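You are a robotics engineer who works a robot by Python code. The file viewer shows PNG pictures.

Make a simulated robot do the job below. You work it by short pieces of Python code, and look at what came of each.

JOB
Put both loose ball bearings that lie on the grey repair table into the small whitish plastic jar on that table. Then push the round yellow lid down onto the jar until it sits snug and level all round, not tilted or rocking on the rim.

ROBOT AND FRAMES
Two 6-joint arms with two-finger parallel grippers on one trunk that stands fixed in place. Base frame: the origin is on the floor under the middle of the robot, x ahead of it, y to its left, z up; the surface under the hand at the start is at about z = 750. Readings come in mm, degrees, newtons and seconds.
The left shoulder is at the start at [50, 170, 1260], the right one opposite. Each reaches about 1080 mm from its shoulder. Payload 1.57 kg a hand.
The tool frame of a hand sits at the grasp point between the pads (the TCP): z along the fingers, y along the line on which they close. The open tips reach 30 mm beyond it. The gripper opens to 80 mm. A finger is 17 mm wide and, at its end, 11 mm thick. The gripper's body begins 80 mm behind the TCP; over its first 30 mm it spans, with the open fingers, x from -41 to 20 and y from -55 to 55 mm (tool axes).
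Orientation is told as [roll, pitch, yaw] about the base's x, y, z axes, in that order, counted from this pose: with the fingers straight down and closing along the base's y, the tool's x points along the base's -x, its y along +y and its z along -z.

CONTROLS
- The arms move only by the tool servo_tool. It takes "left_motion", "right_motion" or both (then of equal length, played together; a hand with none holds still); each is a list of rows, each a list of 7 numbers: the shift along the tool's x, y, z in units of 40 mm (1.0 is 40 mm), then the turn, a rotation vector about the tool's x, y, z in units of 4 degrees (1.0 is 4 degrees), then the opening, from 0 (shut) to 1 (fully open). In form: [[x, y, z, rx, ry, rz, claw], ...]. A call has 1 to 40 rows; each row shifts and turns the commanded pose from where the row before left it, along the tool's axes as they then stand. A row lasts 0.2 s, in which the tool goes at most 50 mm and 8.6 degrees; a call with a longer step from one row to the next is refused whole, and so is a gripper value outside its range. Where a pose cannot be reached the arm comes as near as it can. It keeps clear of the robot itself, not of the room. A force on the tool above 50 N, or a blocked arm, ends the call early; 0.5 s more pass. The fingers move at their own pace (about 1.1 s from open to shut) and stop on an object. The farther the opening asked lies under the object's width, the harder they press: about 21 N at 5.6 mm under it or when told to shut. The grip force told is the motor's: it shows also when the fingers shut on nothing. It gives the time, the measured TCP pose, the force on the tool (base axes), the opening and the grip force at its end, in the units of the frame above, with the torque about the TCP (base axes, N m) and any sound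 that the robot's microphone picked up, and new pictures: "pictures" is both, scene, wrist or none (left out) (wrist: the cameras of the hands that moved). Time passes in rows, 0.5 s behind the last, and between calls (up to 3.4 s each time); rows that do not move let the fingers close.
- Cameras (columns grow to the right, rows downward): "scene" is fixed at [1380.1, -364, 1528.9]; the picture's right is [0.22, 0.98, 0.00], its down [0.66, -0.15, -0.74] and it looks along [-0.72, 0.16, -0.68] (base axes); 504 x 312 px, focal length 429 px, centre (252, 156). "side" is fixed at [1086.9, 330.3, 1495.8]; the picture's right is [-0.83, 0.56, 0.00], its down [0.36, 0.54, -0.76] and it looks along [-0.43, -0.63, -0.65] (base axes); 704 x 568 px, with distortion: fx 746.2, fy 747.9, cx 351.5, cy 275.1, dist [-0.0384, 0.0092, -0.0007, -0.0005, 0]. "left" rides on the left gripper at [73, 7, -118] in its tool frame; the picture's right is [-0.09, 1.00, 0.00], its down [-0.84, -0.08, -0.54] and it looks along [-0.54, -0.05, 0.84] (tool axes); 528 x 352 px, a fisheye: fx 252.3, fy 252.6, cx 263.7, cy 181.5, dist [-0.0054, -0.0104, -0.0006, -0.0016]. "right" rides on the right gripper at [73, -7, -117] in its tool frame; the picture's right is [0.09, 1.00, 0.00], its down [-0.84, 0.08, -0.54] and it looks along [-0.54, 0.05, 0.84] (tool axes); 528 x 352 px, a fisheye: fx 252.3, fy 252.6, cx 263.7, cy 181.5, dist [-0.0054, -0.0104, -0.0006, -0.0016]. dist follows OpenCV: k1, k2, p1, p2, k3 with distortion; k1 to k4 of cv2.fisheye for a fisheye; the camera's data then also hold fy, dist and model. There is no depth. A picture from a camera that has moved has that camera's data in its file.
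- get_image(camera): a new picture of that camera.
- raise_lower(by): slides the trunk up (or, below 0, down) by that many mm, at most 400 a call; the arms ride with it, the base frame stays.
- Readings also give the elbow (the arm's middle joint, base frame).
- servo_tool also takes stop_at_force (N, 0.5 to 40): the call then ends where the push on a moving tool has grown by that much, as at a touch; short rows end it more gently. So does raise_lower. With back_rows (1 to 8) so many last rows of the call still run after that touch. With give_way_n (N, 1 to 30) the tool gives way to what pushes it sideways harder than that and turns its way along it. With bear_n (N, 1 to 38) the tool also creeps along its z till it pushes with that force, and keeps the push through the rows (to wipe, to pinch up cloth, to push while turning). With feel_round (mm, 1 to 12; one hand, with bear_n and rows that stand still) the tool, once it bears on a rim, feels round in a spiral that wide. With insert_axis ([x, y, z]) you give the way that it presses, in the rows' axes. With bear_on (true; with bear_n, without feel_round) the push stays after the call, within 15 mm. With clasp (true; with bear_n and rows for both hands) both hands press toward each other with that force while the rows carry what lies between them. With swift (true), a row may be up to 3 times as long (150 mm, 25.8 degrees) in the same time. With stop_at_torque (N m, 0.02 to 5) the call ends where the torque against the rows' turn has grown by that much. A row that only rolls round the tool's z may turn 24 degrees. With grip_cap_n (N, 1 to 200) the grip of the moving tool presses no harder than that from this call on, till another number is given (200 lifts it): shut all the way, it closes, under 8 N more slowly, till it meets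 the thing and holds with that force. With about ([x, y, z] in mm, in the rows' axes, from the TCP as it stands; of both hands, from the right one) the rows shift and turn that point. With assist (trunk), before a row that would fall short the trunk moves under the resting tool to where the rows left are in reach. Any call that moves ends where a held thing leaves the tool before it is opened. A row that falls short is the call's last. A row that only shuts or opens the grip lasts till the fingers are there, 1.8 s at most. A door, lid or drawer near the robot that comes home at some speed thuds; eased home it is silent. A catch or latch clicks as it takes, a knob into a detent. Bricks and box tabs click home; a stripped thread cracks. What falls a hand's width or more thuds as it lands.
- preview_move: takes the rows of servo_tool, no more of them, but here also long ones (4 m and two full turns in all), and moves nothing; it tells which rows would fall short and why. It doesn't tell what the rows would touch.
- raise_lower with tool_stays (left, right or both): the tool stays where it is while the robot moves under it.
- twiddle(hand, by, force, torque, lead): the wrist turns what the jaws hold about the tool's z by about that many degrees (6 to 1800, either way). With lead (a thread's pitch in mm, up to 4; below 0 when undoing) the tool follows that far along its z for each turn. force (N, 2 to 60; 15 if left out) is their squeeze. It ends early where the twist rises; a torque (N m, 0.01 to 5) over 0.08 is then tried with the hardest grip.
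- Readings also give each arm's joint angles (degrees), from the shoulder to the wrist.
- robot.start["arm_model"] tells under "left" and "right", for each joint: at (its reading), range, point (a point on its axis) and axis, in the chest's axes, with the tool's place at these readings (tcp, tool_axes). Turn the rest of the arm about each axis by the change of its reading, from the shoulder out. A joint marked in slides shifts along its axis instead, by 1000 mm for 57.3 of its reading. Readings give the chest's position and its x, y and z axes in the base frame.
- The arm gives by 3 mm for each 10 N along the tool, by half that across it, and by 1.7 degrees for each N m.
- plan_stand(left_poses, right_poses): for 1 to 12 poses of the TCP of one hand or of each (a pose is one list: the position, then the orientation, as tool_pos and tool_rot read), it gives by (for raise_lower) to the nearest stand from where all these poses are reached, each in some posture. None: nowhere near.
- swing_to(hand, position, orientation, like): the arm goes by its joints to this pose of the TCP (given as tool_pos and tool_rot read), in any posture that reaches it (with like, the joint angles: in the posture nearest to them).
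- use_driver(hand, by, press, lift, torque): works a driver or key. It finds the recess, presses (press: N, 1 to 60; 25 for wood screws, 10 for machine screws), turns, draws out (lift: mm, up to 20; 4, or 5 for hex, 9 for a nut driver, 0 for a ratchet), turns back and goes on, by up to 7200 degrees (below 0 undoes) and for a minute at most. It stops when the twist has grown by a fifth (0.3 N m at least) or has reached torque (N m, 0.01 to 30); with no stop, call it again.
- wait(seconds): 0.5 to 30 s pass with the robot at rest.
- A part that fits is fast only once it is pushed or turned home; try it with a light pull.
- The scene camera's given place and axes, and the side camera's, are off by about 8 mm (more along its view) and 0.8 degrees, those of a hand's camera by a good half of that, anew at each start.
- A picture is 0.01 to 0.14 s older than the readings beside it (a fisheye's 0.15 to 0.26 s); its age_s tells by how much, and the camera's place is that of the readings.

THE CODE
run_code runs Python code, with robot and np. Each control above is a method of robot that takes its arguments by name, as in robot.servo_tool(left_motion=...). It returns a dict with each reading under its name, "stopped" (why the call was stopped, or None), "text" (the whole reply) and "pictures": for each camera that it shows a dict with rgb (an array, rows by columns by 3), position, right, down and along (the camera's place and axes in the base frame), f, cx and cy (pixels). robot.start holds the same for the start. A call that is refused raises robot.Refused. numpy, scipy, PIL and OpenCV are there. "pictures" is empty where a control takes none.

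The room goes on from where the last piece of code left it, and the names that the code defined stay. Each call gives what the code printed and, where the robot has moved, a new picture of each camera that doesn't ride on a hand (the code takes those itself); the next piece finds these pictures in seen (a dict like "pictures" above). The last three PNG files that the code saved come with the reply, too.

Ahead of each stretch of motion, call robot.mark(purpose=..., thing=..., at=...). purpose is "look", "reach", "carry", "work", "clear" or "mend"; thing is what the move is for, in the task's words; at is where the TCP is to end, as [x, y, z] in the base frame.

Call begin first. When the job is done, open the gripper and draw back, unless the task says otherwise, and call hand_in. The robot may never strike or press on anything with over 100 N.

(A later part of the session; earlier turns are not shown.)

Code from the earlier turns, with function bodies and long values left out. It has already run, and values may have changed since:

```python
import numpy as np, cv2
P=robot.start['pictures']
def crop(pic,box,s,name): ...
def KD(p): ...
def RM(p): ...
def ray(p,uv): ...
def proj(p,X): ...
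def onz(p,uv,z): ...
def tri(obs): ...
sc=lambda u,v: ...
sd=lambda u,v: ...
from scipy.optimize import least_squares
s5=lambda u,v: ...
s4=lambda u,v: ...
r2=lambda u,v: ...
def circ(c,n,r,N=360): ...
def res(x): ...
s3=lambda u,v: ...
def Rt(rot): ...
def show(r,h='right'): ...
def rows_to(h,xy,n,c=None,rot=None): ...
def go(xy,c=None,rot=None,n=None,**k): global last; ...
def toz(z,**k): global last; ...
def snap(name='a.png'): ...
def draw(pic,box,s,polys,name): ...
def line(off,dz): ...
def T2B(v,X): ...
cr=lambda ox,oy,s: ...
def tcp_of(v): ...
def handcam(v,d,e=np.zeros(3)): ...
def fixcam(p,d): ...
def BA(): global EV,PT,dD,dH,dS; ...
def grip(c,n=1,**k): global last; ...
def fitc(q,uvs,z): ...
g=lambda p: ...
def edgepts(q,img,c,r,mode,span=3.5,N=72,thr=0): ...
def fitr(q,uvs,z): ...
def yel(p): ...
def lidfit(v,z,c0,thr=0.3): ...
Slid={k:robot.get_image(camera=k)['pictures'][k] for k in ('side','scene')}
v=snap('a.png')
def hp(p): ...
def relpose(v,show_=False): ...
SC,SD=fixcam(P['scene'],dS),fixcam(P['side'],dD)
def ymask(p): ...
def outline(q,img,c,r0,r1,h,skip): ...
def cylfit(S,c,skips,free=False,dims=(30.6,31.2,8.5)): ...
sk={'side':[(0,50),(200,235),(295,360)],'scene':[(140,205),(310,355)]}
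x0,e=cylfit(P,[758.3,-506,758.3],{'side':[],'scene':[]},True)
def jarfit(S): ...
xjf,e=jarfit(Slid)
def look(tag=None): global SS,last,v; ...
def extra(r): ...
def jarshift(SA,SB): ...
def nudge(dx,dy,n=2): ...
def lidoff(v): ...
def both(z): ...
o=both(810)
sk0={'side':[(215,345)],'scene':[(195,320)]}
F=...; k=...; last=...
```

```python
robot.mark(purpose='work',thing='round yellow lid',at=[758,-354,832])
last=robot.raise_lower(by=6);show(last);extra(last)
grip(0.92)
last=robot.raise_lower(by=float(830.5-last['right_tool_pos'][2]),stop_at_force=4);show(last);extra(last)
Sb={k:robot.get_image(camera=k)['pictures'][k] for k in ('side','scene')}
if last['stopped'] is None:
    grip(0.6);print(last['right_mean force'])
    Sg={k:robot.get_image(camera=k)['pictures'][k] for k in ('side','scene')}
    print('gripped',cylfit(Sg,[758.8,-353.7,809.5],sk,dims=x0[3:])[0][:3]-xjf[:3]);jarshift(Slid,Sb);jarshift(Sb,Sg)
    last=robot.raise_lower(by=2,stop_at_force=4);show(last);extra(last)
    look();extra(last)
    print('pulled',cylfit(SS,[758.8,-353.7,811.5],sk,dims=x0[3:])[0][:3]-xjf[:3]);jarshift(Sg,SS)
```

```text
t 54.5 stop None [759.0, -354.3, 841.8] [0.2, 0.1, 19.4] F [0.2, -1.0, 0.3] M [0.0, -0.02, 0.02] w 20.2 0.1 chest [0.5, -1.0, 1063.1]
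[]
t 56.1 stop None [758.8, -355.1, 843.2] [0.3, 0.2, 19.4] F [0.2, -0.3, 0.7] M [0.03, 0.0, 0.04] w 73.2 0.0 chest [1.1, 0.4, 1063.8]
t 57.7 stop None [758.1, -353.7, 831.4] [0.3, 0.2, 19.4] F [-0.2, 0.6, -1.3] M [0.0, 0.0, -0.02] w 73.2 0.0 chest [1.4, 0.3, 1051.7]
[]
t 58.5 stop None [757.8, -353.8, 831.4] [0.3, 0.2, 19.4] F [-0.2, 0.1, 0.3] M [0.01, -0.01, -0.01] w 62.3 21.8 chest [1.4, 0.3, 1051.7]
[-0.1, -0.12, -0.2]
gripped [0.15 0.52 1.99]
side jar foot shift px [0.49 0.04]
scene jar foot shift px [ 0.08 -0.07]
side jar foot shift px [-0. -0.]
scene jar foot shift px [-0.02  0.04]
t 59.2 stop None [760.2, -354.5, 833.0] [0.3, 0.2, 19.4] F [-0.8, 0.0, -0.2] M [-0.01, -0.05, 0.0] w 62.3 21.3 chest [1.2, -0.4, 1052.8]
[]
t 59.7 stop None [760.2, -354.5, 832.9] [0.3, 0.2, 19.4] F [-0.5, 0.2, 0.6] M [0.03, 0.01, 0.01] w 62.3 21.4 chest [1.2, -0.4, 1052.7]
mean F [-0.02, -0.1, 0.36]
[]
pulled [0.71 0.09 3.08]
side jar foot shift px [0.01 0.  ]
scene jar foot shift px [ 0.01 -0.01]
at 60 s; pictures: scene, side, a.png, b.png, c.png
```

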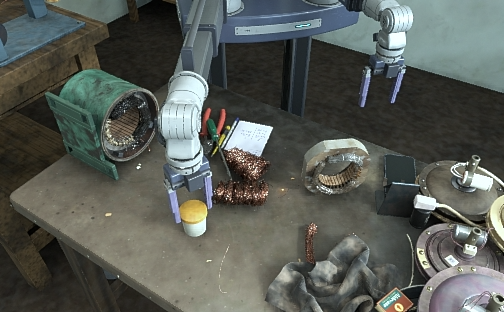

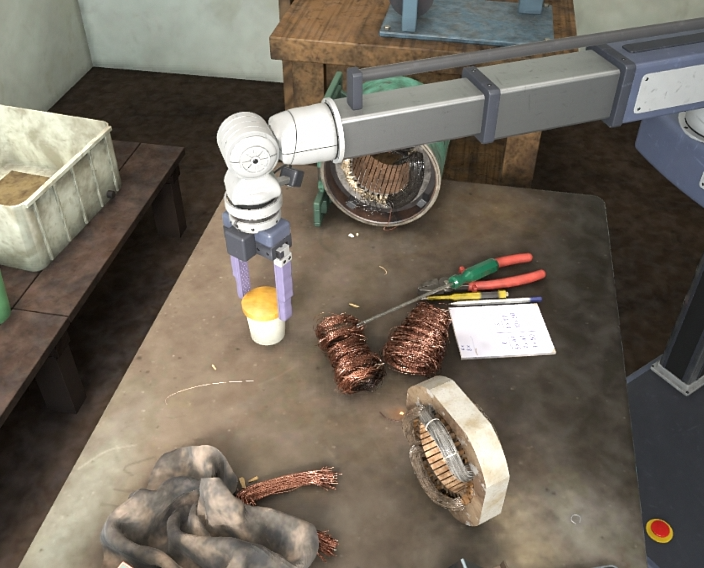

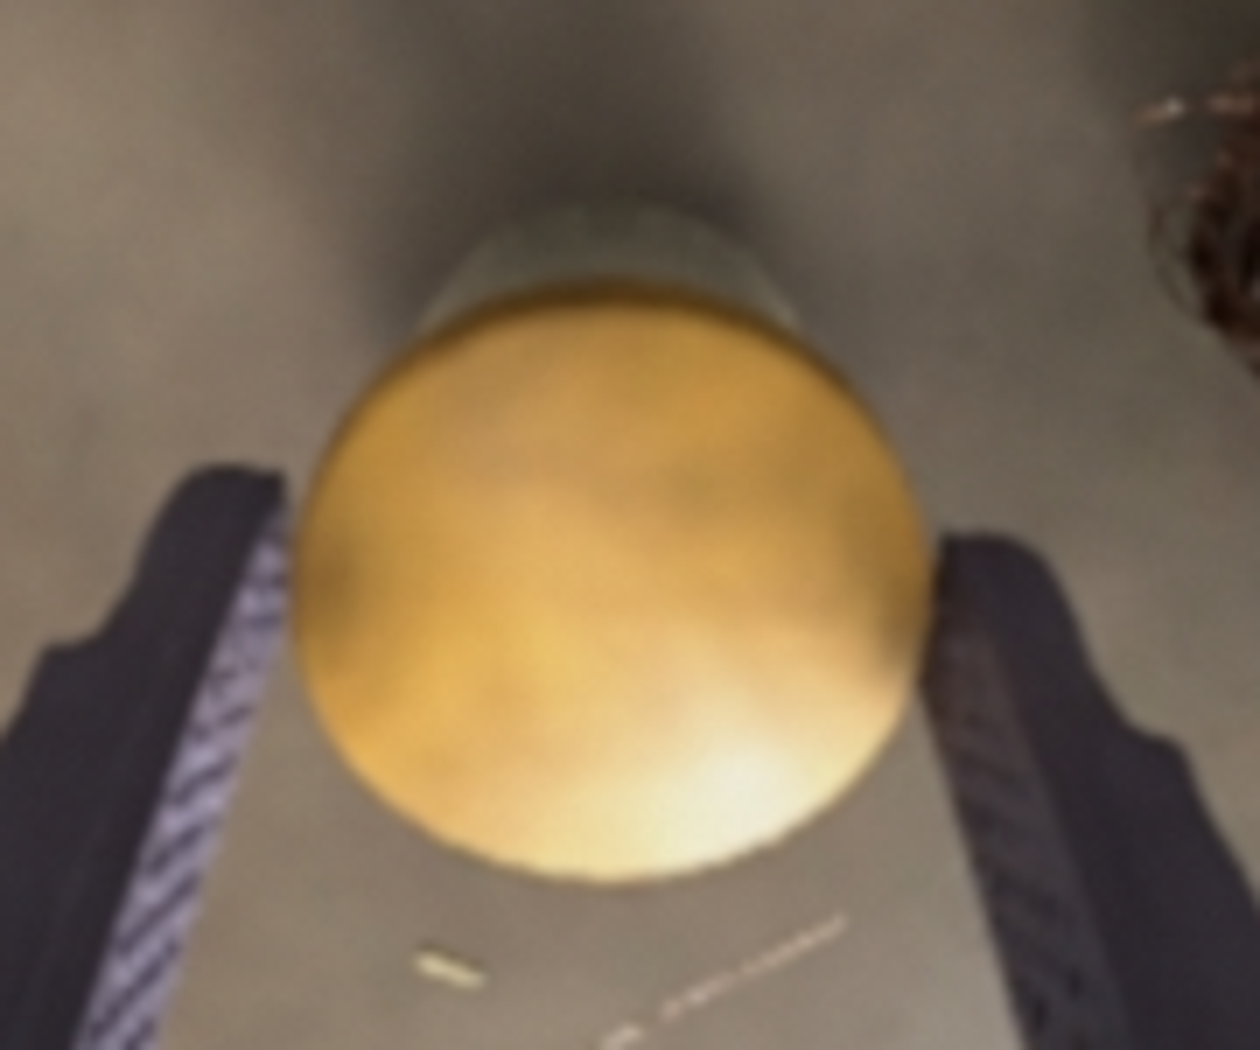

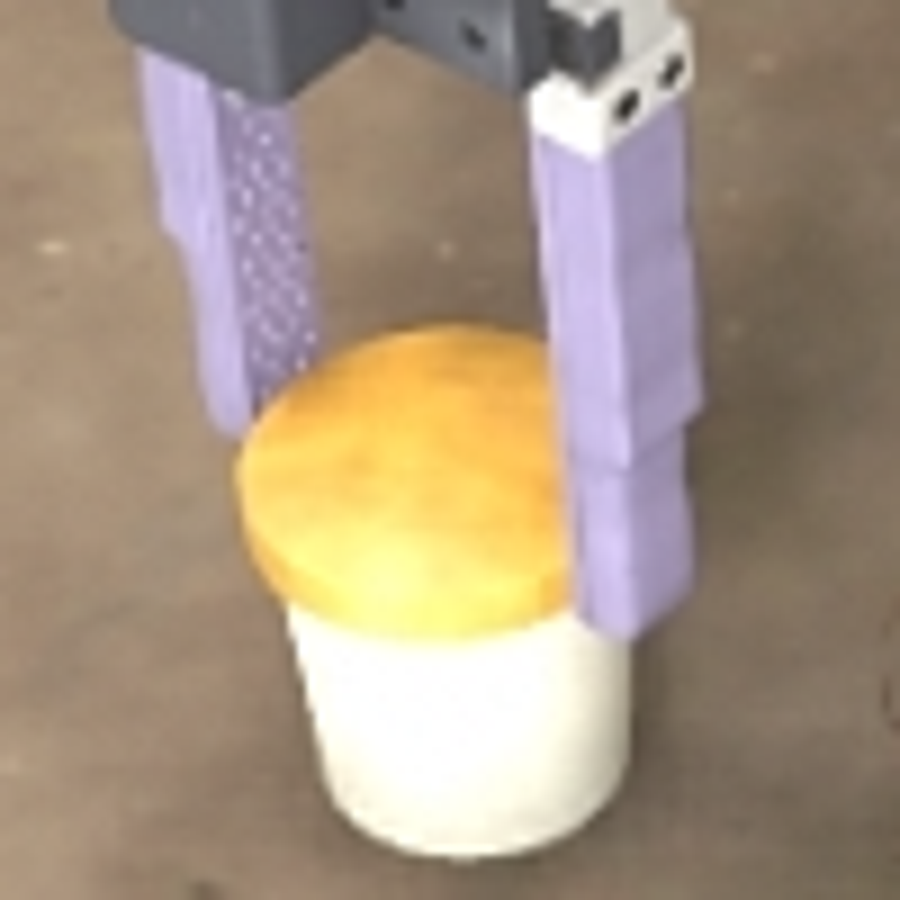

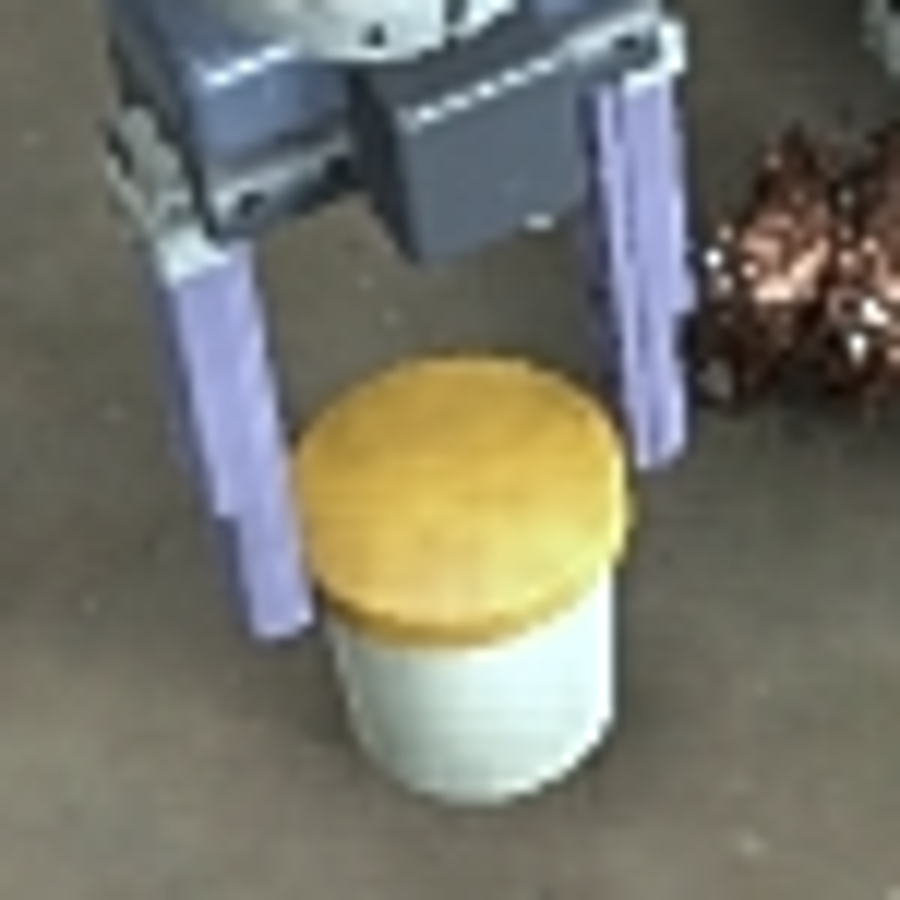

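```python
robot.mark(purpose='work',thing='round yellow lid',at=[758.5,-354,830])
last=robot.raise_lower(by=-3.5,stop_at_force=30);show(last);extra(last)
look();extra(last)
print('pressed',cylfit(SS,[758.8,-353.7,809.5],sk,dims=x0[3:])[0][:3]-xjf[:3]);jarshift(Slid,SS)
```

```text
t 60.5 stop None [758.0, -354.5, 830.2] [0.3, 0.2, 19.4] F [-0.2, -0.1, 10.6] M [0.02, 0.02, 0.03] w 62.3 21.1 chest [-0.3, 0.7, 1049.4]
[]
t 61.0 stop None [758.0, -354.5, 830.1] [0.3, 0.2, 19.4] F [-0.1, 0.3, 11.8] M [0.02, -0.02, 0.0] w 62.3 21.4 chest [-0.5, 0.8, 1049.3]
mean F [0.03, -0.14, 11.1]
[]
pressed [-0.07  0.26  1.83]
side jar foot shift px [ 0.48 -0.  ]
scene jar foot shift px [ 0.06 -0.09]
at 61 s; pictures: scene, side, a.png, b.png, c.png
```

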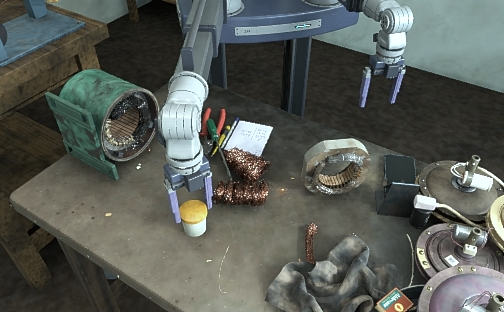

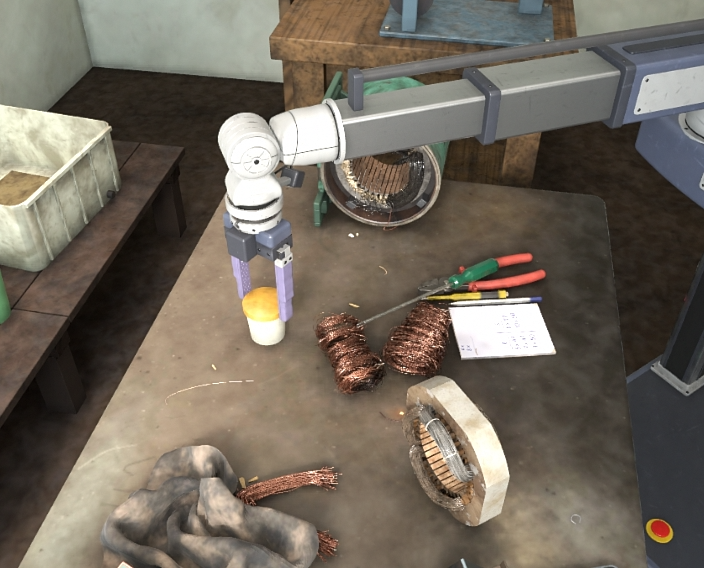

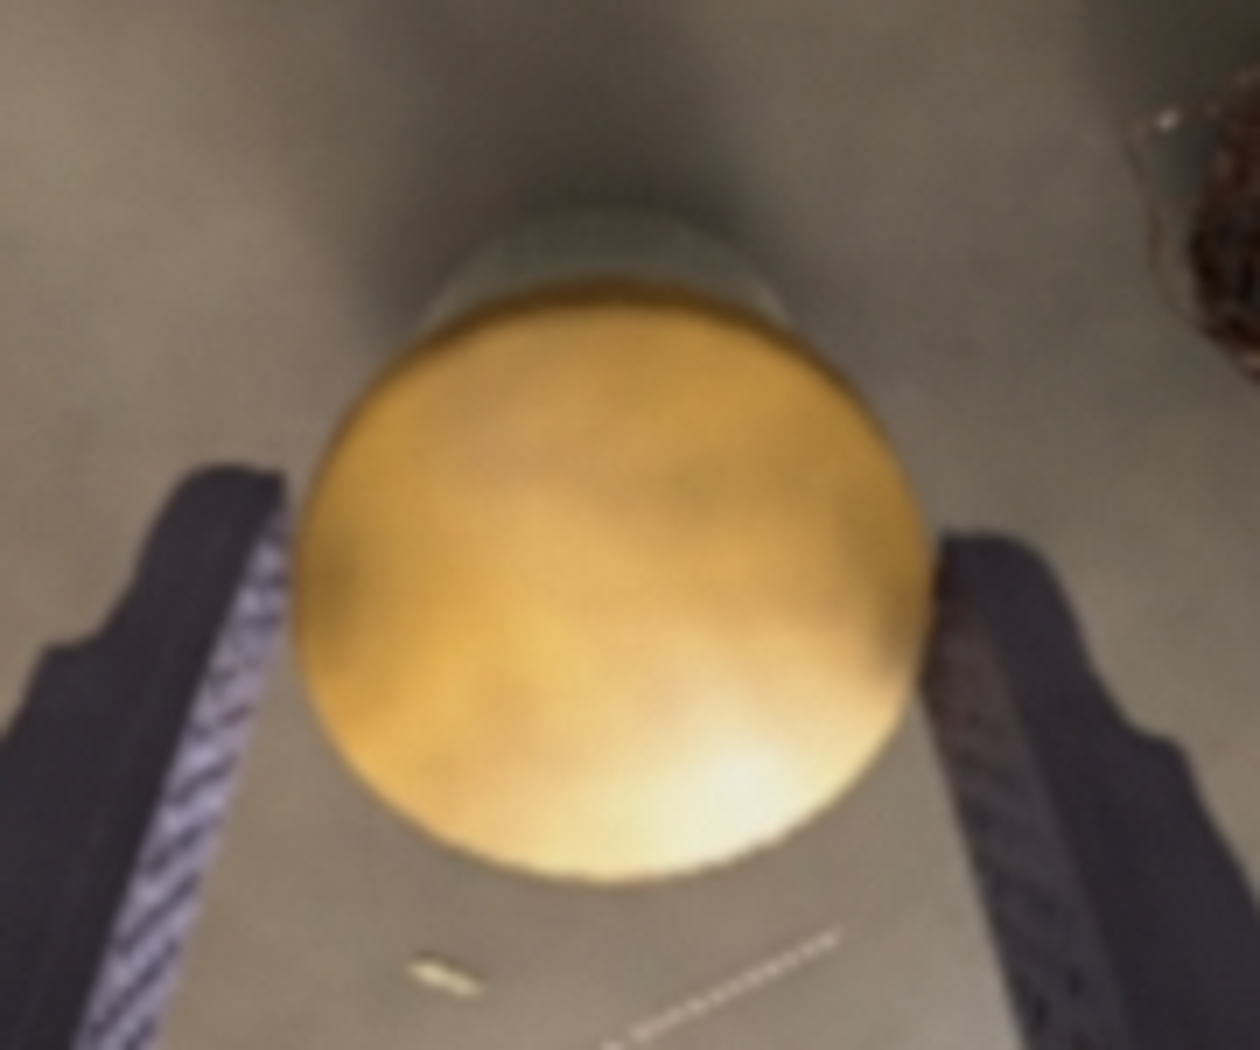

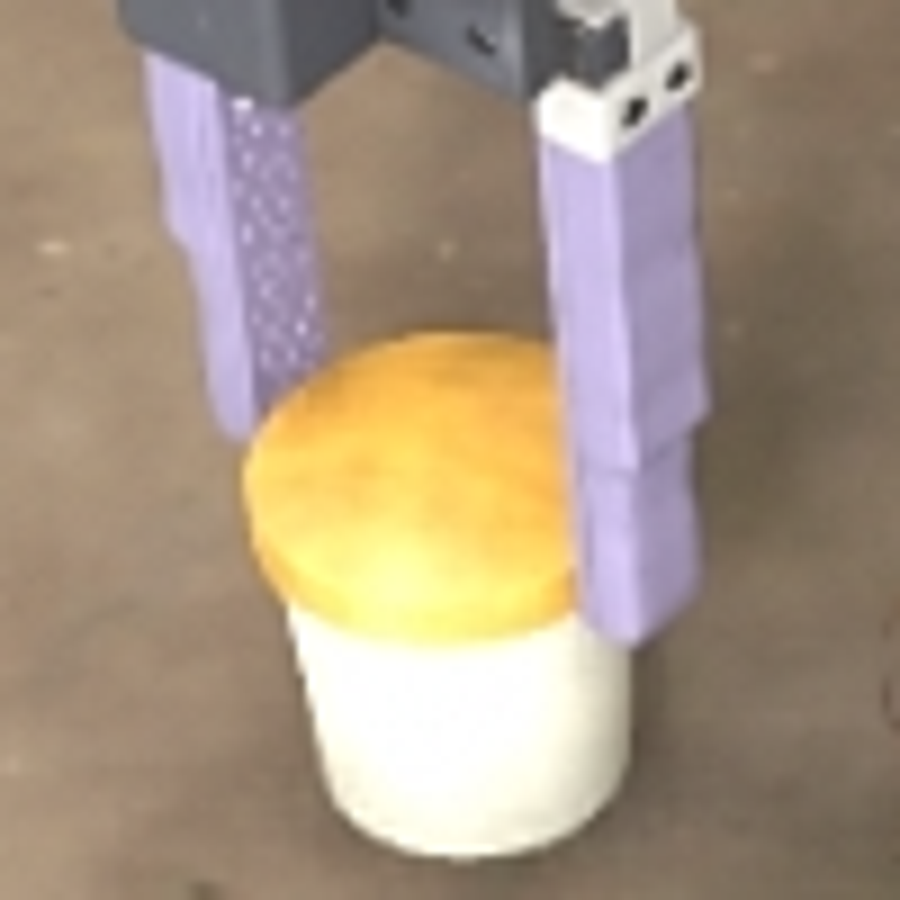

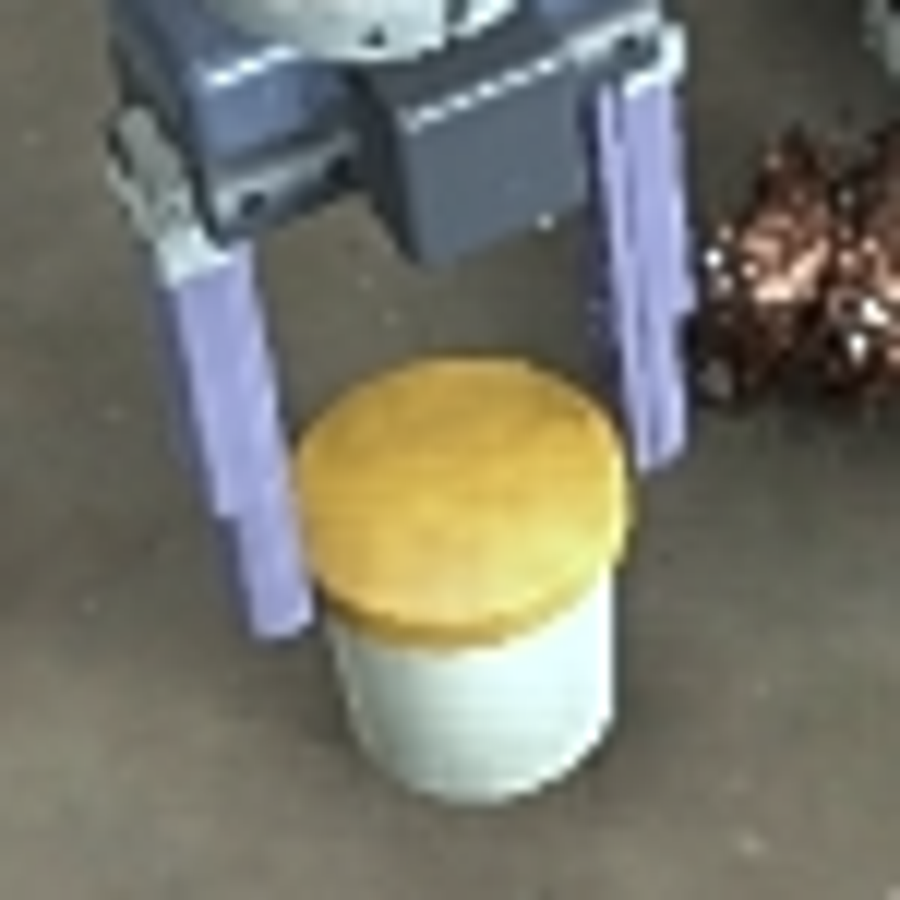

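```python
last=robot.raise_lower(by=-1.5,stop_at_force=20);show(last);extra(last)
last=robot.wait(seconds=0.5);print(last['right_mean force'])
robot.mark(purpose='clear',thing='round yellow lid',at=[758,-354,960])
grip(1.0)
vend0=snap('a.png')
toz(960);extra(last)
look()
crop(v,(190,40,350,180),7,'a.png')
no={'side':[],'scene':[]}
print('final',cylfit(SS,[758.8,-353.7,809.5],no,dims=x0[3:])[0][:3]-xjf[:3]);jarshift(Slid,SS)
def tiltfit(S,c):
    dims=x0[3:];x=np.r_[c,0,0]
    for it in range(2):
        O=[(q,outline(q,ymask(S[k]),x[:3],*dims,[])) for k,q in (('side',SD),('scene',SC))]
        def f(y):
            n=np.array([np.radians(y[3]),np.radians(y[4]),1]);o=[]
            for q,oo in O:
                uv=proj(q,np.r_[circ(y[:3],n,dims[0],120),circ(y[:3]-n*dims[2],n,dims[1],120)]);o+=[(uv@m).max()-d for m,d in oo]
            return o
        x=least_squares(f,x,loss='soft_l1',f_scale=.15).x
    return x.round(2)
print('tilt on table',tiltfit(P,x0[:3]),'on jar',tiltfit(SS,[758.5,-353.6,809.6]))
```

```text
t 61.9 stop None [756.8, -353.8, 829.2] [0.2, 0.1, 19.4] F [1.0, 0.1, 17.6] M [0.0, -0.04, -0.04] w 62.7 21.0 chest [-0.9, 0.4, 1048.9]
[]
[0.84, -0.56, 17.99]
t 63.6 stop None [758.9, -355.1, 827.6] [0.2, 0.1, 19.4] F [0.0, 0.6, -0.4] M [0.03, 0.01, 0.0] w 79.9 0.0 chest [1.1, -0.4, 1046.3]
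t 65.8 stop None [757.9, -354.6, 959.8] [0.2, 0.1, 19.4] F [-0.2, 0.2, -0.7] M [0.0, -0.02, -0.04] w 79.9 0.0 chest [1.0, -1.1, 1180.1]
[]
t 66.3 stop None [758.2, -354.9, 959.9] [0.2, 0.1, 19.4] F [-0.5, -1.0, 0.1] M [0.0, -0.02, -0.01] w 79.9 0.0 chest [0.9, -1.1, 1180.2]
mean F [0.26, 0.07, -0.46]
final [-0.6   0.11  1.52]
side jar foot shift px [ 0.6  -0.06]
scene jar foot shift px [ 0.08 -0.15]
tilt on table [ 7.5860e+02 -5.0577e+02  7.5859e+02 -3.0000e-02  6.0000e-02] on jar [ 7.5839e+02 -3.5373e+02  8.0962e+02 -5.1000e-01 -5.1000e-01]
at 66 s; pictures: scene, side, b.png, c.png, a.png
```

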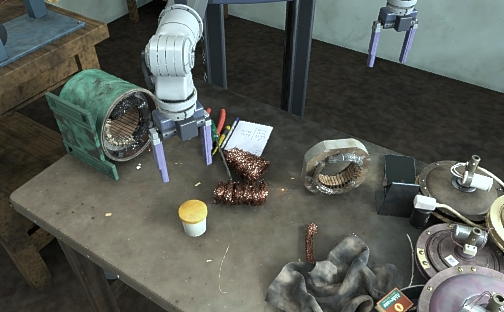

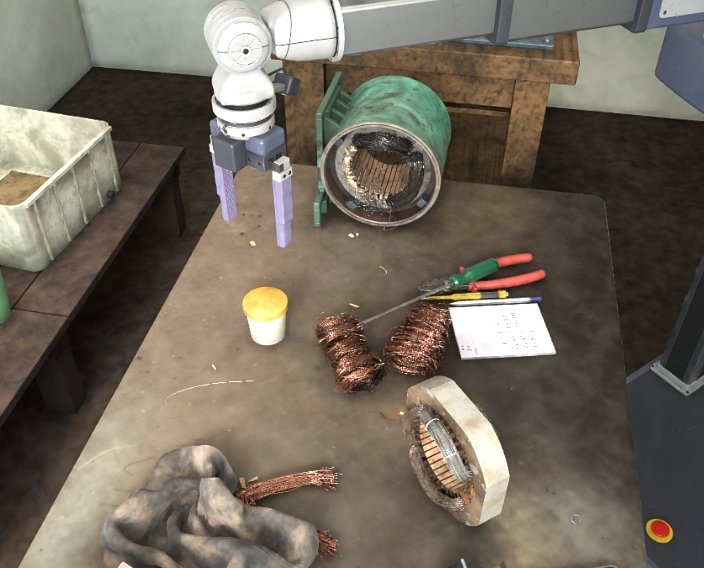

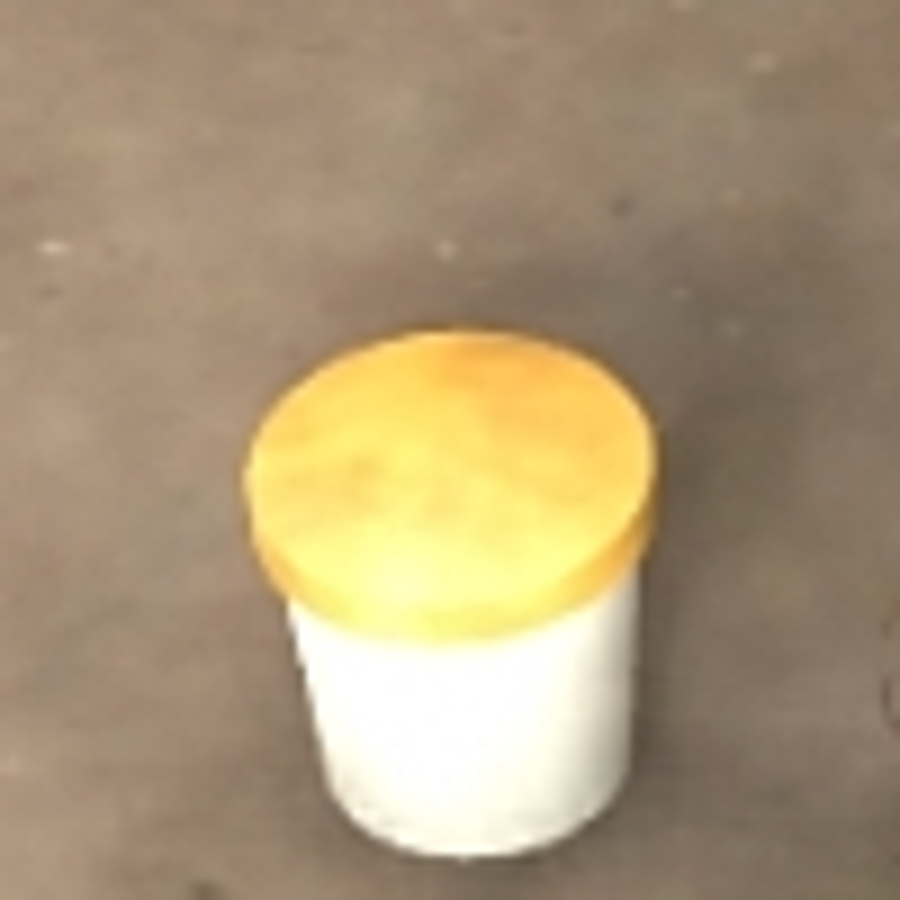

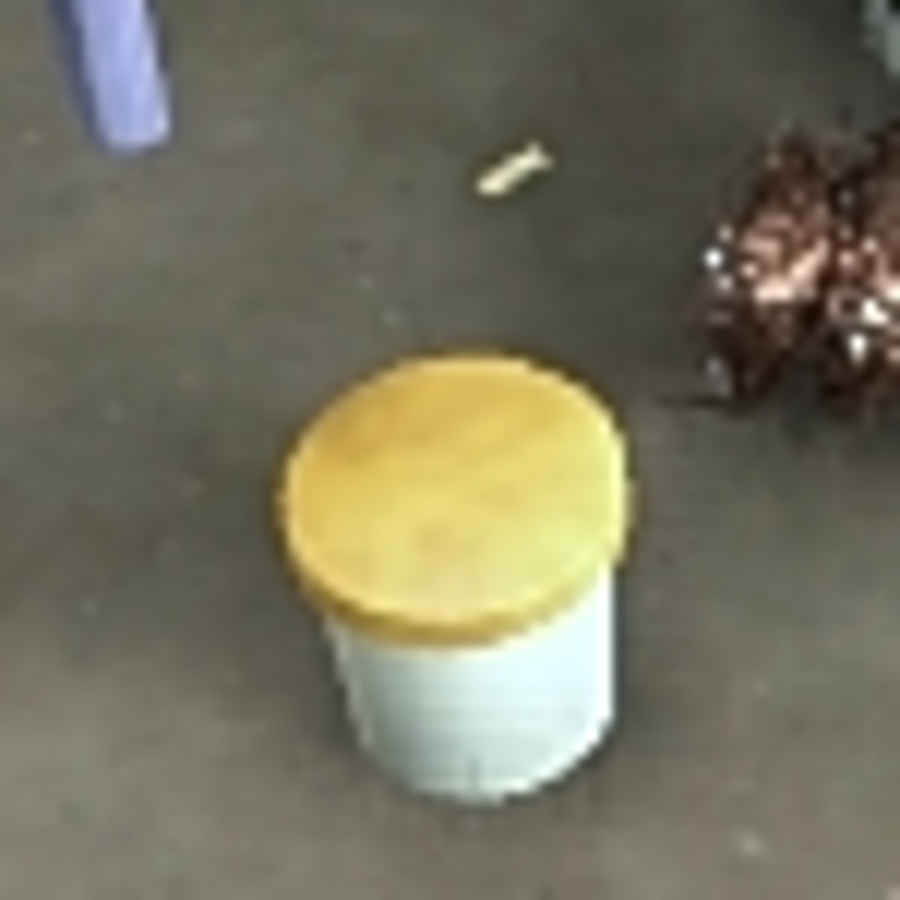

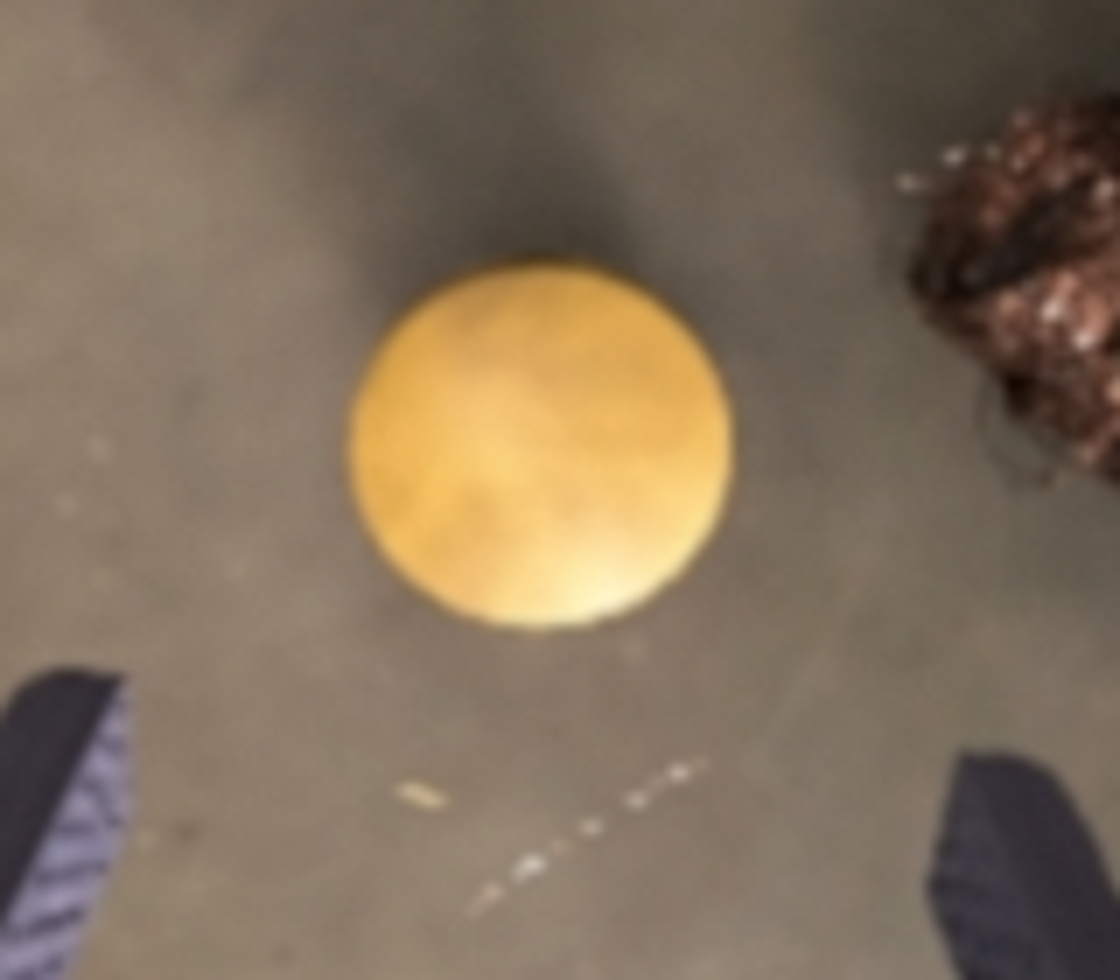

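Request:
hand_in()

```text
Handed in.
```

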